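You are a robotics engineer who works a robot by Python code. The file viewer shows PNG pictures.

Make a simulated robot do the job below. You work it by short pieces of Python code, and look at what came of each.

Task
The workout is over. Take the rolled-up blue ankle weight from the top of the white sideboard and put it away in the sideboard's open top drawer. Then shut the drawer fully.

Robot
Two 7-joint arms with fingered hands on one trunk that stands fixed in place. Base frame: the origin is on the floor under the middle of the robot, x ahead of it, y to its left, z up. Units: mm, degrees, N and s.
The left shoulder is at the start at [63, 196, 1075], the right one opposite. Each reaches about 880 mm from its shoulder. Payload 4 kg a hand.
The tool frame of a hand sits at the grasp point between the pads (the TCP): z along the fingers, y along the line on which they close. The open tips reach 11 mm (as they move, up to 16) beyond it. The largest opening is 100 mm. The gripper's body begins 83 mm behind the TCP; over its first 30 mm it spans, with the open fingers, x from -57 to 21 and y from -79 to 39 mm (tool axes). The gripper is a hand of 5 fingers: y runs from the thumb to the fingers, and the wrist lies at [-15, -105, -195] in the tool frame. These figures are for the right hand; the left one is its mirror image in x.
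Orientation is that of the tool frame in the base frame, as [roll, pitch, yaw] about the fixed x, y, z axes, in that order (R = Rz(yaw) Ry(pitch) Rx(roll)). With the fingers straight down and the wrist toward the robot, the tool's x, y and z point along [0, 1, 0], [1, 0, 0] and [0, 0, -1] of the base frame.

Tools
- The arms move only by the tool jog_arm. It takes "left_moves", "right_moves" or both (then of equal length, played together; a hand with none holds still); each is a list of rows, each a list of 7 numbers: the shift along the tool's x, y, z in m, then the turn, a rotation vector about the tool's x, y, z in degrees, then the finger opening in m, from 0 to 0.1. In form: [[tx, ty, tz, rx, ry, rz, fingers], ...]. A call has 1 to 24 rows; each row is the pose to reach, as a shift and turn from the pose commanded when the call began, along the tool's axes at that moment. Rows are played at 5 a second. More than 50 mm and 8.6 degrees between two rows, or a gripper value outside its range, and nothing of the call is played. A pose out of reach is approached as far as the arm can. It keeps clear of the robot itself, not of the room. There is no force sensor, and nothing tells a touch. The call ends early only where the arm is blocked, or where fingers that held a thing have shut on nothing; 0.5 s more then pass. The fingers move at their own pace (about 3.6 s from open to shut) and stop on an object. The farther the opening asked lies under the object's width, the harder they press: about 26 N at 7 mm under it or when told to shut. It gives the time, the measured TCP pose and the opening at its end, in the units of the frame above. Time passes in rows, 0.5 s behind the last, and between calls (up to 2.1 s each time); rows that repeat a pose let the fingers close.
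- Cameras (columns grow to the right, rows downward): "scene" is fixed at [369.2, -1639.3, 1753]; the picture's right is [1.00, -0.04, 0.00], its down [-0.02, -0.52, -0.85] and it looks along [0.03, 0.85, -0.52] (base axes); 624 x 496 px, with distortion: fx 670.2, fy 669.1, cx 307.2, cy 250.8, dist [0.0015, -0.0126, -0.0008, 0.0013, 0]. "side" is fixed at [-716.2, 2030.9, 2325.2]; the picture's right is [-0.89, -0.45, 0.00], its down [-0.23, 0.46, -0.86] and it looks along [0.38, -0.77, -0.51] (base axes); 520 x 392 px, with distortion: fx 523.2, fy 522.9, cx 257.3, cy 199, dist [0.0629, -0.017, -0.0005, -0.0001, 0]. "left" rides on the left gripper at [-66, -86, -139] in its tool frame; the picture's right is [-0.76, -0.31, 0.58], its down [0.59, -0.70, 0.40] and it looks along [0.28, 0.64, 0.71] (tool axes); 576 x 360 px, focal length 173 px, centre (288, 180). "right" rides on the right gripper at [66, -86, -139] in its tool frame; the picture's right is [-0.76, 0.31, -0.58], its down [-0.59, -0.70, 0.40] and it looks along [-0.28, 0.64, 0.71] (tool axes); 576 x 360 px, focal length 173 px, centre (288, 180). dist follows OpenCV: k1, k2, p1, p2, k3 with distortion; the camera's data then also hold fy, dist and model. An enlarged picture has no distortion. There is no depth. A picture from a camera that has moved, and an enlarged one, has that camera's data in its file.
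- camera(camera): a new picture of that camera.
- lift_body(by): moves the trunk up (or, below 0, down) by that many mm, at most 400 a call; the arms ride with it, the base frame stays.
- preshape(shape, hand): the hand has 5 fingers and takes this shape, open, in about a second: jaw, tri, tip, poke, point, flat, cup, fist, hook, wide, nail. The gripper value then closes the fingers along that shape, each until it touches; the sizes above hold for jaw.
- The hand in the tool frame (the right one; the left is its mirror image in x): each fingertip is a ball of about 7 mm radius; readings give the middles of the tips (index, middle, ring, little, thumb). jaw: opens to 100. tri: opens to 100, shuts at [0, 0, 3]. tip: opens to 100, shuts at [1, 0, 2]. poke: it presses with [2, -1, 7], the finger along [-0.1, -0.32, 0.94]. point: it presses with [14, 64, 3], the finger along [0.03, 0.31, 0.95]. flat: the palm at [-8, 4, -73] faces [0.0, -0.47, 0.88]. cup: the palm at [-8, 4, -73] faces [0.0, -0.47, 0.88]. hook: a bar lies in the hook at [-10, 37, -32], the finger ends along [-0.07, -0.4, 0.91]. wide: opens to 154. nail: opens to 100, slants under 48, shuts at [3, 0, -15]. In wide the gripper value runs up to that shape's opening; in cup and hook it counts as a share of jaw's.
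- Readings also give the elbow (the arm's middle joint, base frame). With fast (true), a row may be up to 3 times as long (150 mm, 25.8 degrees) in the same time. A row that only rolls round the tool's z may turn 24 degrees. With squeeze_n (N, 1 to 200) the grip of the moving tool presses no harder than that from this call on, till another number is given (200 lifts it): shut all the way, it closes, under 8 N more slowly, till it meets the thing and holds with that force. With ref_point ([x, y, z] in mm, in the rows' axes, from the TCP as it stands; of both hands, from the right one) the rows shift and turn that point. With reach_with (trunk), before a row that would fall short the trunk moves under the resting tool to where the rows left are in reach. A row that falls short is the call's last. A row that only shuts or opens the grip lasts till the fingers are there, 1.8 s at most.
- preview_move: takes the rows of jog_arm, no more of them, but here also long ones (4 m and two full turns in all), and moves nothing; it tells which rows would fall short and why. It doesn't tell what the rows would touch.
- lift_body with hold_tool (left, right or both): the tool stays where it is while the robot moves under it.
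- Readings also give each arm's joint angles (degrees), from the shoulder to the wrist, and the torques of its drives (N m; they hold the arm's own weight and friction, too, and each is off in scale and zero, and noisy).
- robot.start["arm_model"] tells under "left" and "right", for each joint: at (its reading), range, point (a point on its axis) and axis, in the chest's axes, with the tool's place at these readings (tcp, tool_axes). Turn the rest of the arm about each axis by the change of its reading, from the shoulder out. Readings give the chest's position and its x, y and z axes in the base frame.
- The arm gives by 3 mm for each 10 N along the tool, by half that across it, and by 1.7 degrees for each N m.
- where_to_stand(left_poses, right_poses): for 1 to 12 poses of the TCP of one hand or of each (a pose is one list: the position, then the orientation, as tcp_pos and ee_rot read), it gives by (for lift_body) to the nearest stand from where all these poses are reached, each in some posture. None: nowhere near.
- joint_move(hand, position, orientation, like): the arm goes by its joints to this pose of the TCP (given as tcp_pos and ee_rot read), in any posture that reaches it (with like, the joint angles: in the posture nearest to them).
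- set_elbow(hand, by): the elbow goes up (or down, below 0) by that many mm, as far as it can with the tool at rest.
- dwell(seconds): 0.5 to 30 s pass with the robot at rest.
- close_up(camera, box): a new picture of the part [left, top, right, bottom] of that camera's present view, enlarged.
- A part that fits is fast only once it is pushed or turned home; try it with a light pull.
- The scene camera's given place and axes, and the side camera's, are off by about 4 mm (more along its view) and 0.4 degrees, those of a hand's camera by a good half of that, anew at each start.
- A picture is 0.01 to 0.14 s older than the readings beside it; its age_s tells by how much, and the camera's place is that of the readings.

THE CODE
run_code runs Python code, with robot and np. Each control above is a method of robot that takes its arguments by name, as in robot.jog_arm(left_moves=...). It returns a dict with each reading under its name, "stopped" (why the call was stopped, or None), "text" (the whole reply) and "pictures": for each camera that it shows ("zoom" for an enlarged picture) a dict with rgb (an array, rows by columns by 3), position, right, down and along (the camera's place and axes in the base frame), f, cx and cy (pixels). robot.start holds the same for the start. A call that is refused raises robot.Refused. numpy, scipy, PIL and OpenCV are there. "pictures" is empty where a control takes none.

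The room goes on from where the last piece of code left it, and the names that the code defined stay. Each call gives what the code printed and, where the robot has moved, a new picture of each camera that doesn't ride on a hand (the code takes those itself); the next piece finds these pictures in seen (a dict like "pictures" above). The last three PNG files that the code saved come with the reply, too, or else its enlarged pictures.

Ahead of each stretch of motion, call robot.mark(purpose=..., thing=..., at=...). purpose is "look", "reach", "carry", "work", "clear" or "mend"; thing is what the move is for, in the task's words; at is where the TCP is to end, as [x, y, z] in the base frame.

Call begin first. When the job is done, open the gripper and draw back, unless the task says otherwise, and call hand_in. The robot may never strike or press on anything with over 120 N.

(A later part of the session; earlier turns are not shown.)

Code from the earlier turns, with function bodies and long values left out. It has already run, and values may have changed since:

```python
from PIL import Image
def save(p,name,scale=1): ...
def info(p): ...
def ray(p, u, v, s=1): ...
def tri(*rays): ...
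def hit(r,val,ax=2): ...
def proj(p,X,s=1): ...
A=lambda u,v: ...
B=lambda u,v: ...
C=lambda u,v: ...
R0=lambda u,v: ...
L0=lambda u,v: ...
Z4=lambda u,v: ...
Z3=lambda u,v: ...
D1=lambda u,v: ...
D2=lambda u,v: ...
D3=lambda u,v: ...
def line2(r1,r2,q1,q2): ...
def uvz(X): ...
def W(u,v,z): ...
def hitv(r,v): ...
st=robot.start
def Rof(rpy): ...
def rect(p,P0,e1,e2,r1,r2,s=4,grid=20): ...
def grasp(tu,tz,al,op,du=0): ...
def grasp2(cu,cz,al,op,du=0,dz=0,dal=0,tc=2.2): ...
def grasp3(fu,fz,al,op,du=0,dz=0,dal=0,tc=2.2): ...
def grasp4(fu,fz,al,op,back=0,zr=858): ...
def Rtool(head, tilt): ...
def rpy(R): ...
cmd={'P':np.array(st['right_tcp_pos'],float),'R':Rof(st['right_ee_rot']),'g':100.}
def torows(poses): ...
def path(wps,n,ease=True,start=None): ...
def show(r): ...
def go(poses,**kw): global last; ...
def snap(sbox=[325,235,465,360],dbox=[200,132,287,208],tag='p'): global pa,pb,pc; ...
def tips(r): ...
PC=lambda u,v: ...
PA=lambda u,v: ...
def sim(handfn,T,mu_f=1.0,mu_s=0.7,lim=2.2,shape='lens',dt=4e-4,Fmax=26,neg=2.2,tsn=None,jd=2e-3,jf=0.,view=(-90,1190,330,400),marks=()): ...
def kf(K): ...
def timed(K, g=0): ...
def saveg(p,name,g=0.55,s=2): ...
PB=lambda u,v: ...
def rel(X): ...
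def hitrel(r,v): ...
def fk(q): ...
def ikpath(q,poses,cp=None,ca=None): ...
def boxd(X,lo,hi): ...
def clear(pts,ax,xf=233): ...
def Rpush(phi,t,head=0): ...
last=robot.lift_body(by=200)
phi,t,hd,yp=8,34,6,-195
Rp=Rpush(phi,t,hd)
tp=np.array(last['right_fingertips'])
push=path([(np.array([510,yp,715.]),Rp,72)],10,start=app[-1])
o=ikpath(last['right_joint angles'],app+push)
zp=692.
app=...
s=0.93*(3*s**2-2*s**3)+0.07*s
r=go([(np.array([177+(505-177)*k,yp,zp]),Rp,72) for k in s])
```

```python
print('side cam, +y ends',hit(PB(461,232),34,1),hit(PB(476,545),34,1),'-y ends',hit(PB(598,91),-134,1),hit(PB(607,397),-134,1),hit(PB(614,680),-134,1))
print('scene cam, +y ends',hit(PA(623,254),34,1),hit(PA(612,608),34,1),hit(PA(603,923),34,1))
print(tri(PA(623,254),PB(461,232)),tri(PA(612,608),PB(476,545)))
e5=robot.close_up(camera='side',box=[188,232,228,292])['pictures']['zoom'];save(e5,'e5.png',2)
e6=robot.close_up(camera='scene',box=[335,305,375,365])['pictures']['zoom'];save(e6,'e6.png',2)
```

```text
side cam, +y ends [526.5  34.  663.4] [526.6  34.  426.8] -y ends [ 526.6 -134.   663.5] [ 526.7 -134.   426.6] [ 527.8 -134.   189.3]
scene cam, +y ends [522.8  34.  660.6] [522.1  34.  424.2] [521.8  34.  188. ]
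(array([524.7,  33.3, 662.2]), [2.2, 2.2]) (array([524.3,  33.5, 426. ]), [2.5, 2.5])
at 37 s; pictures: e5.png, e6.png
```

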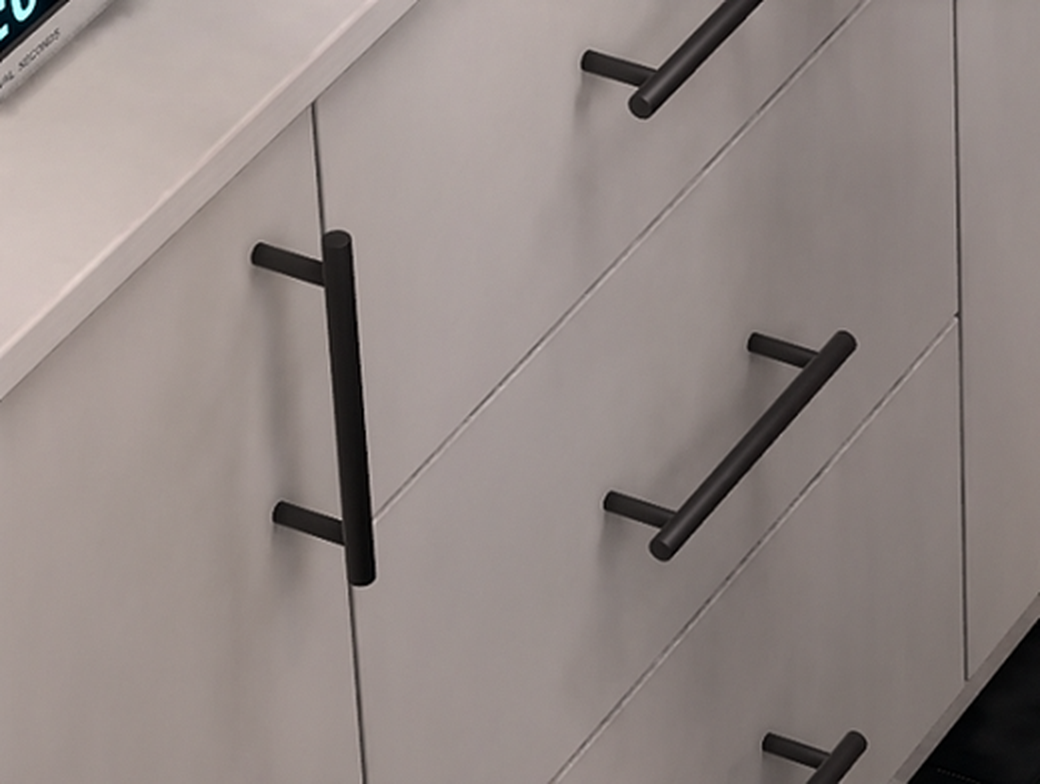

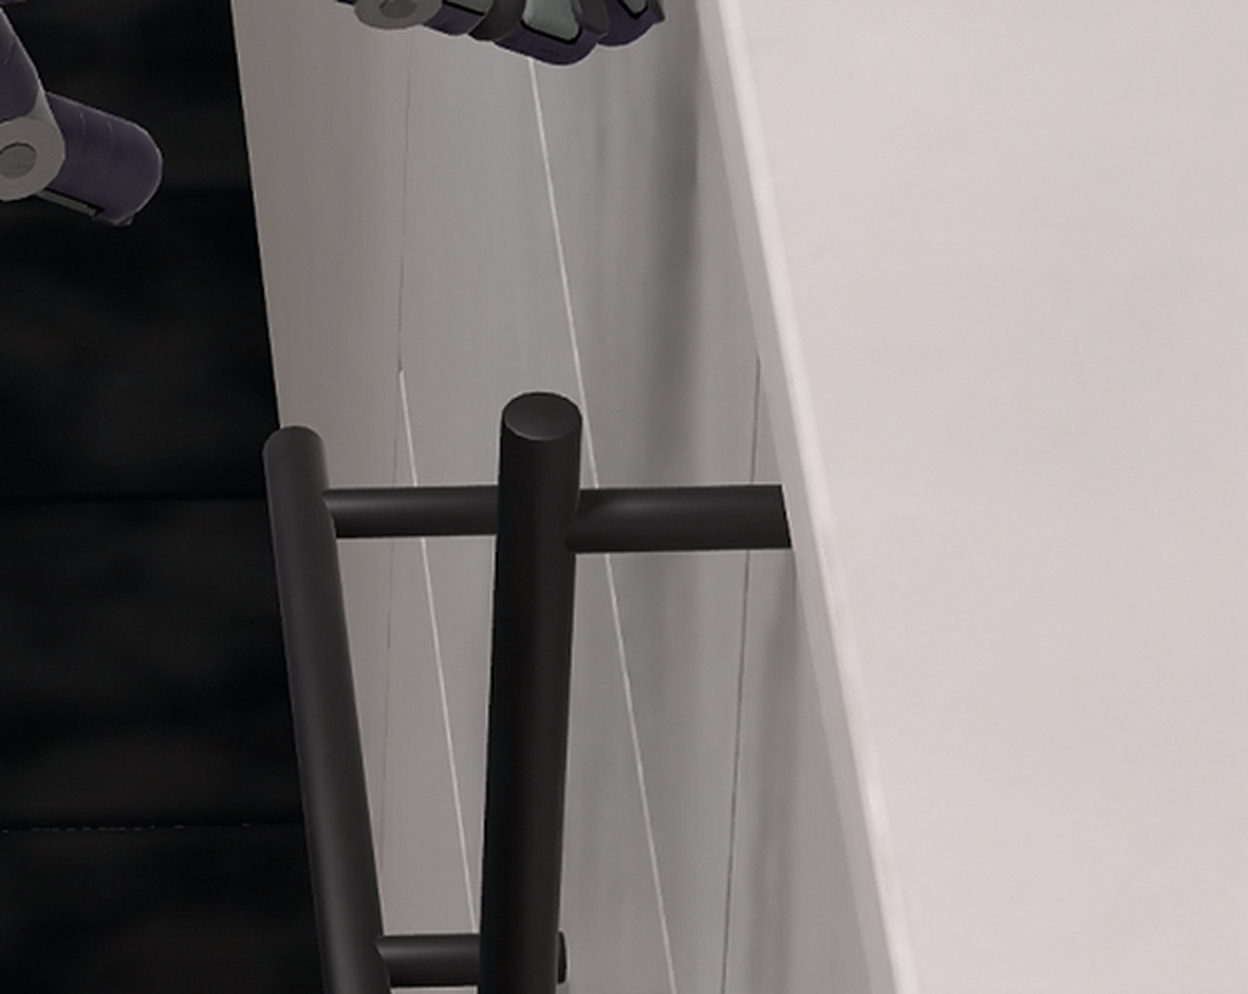

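```python
Pe=np.array([385,-215,725.])
robot.mark(purpose='clear',thing="sideboard's top drawer",at=[float(x) for x in Pe])
r=go([(P,R,100) for P,R,g in path([(Pe,Rp,100)],7)])
pa=robot.close_up(camera='scene',box=[285,225,389,400])['pictures']['zoom'];save(pa,'pa.png',2)
pb=robot.close_up(camera='side',box=[180,215,267,300])['pictures']['zoom'];save(pb,'pb.png',2)
s1=robot.camera(camera='scene')['pictures']['scene']['rgb'];s0=st['pictures']['scene']['rgb']
Image.fromarray(np.hstack([s0[:,310:],s1[:,310:]]).astype(np.uint8)).resize((1256,992),Image.LANCZOS).save('cmp.png')
```

```text
stopped None t 38.7
  right_tcp_pos [383.9, -214.4, 726.8]
  right_ee_rot [145.2, -8.0, 96.1]
  right_gripper_width 99.7
  right_fingertips [[6.0, 55.9, -0.2], [-11.3, 56.5, 4.1], [-26.8, 58.0, 0.1], [-44.6, 54.2, -21.2], [-0.3, -57.8, 3.1]]
  right_joint angles [-19.7, 34.0, -25.1, 96.2, -94.2, -19.9, 130.8]
  right_joint torques [2.44, 6.86, 3.05, 7.49, -0.42, -0.51, -0.09]
  right_elbow [-51.9, -377.7, 997.5]
  chest position [9.1, -0.7, 1277.3]
  left_tcp_pos [622.8, 56.1, 1191.5]
  cmd [ 385. -215.  725.] [145.16  -7.96  96.06]
at 39 s; pictures: scene, side, pa.png, pb.png, cmp.png
```

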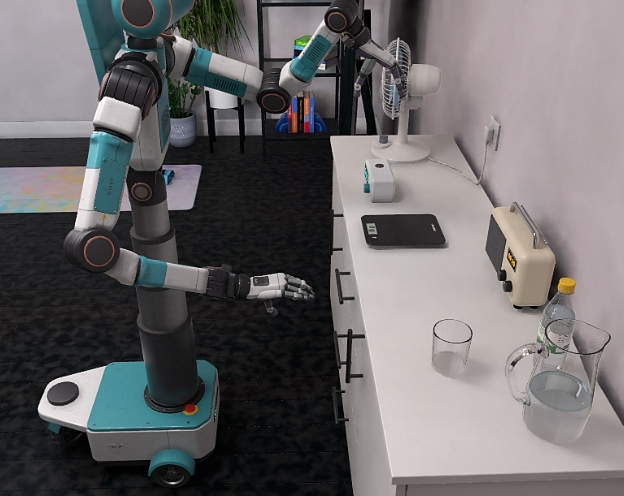

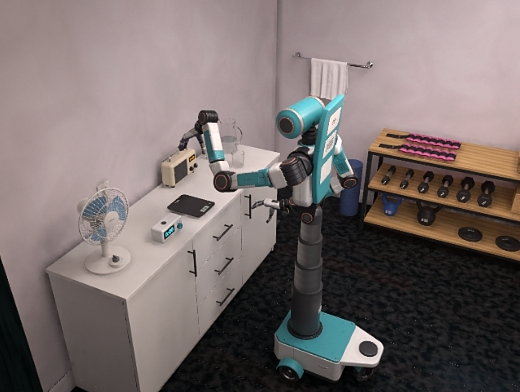

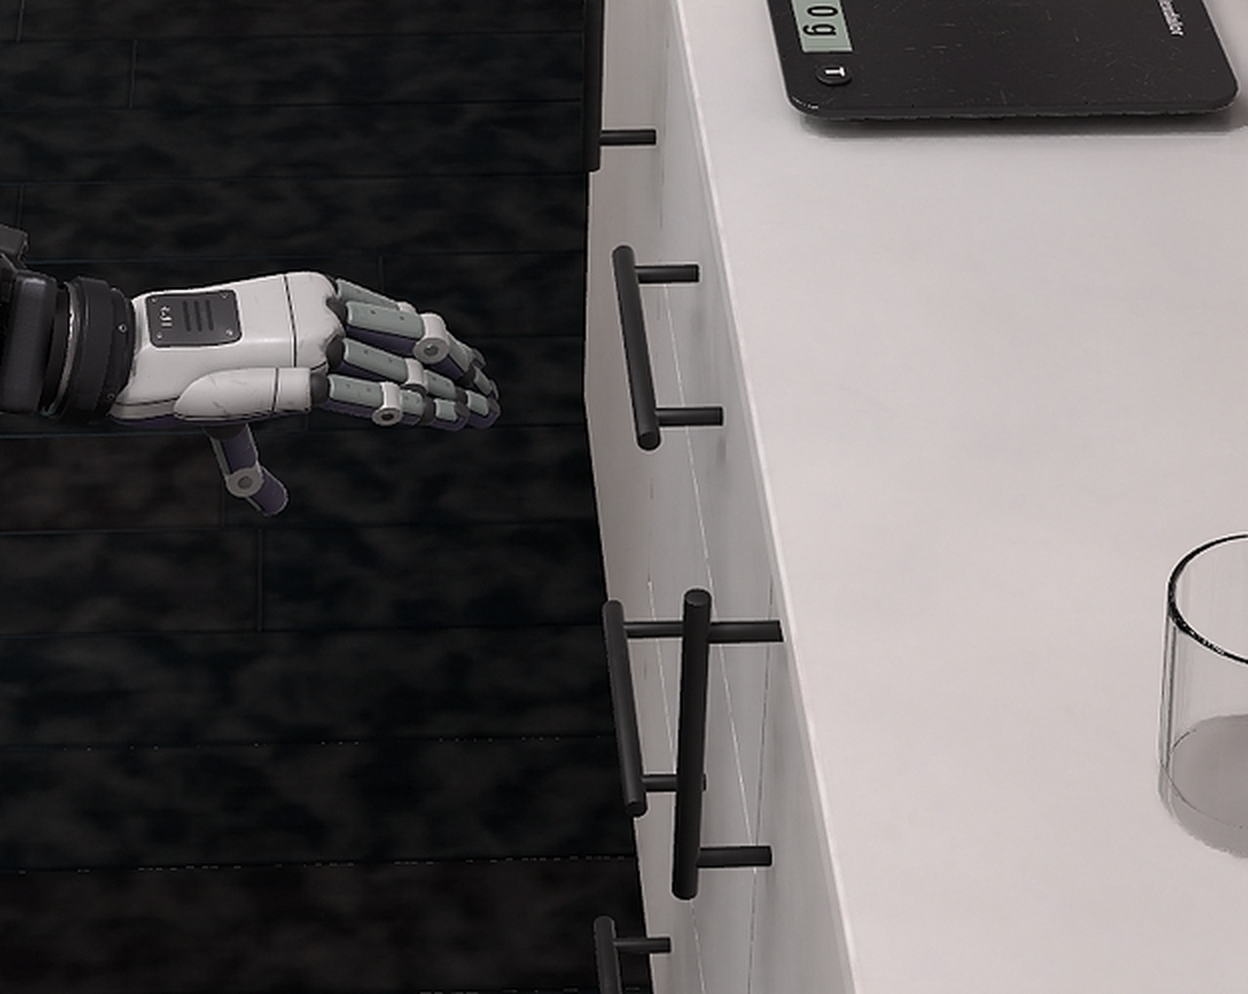

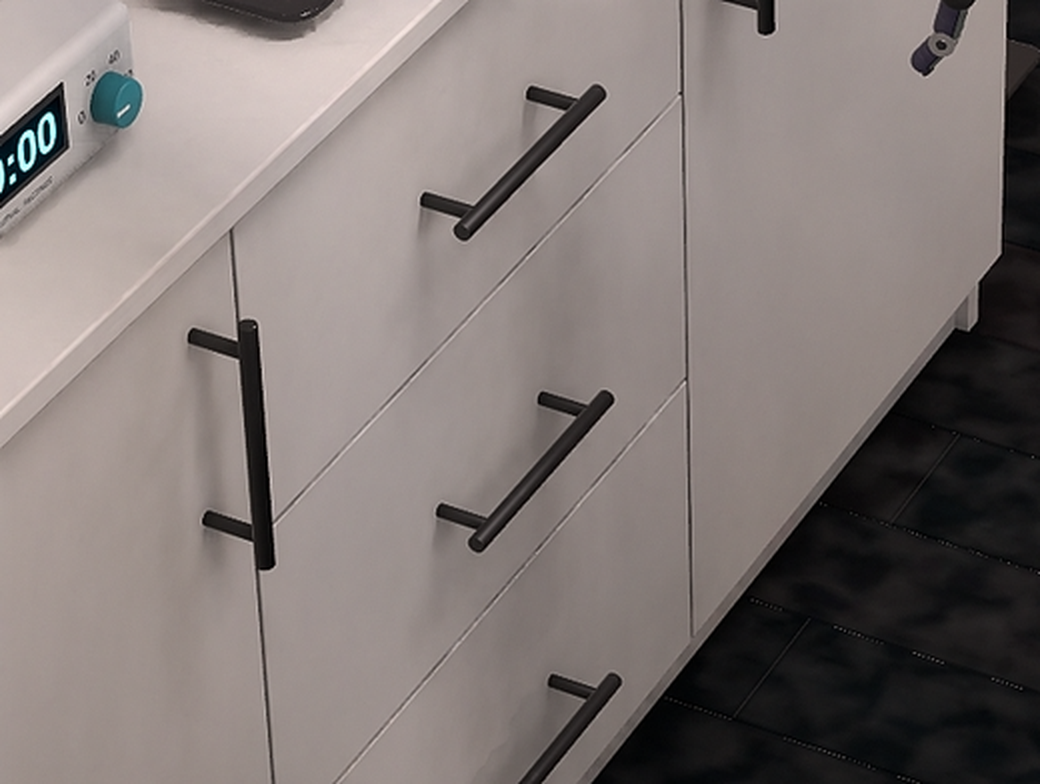

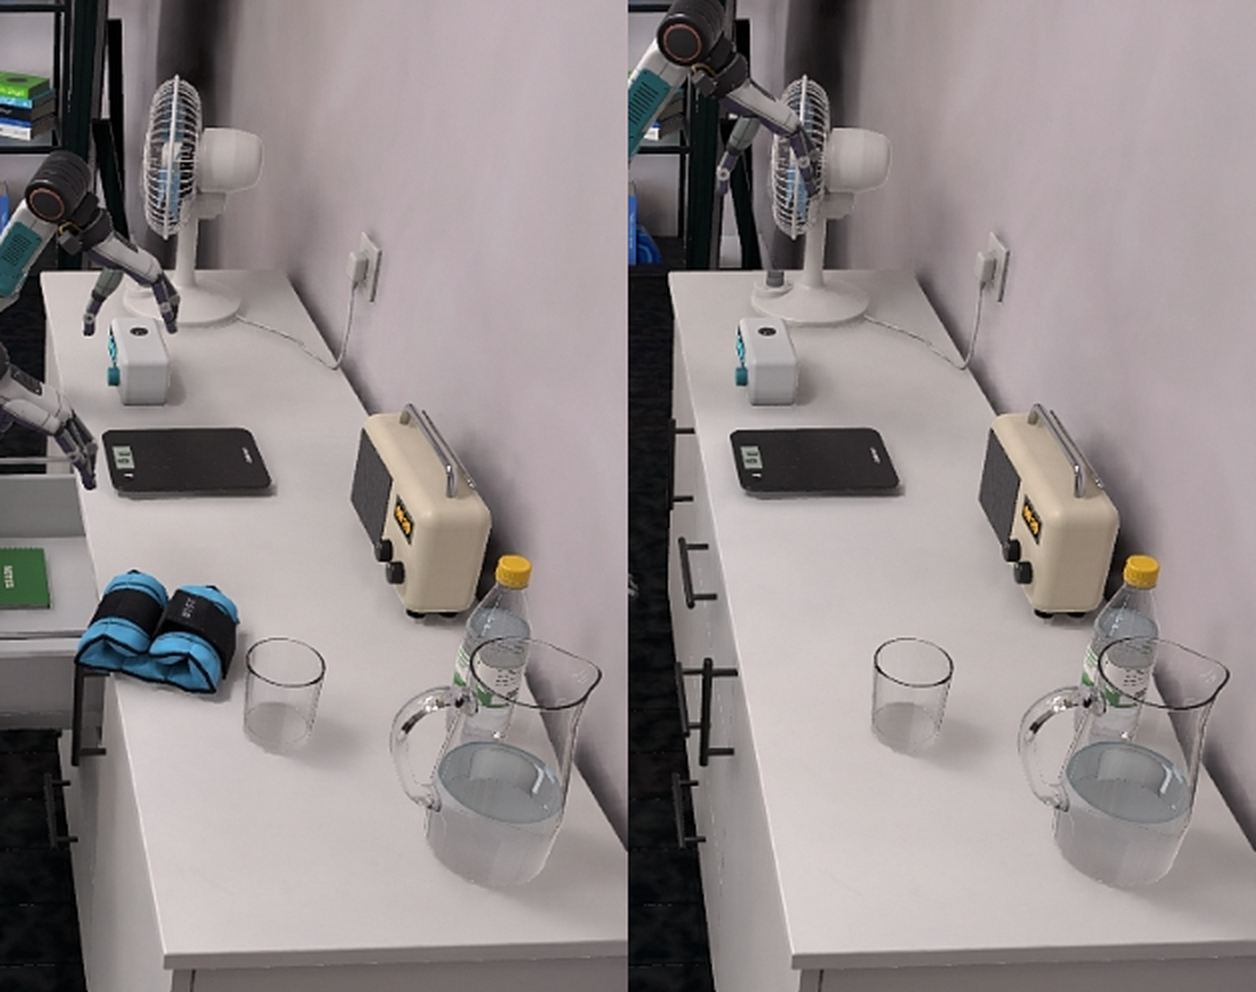

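Request:
hand_in()

```text
Handed in.
```

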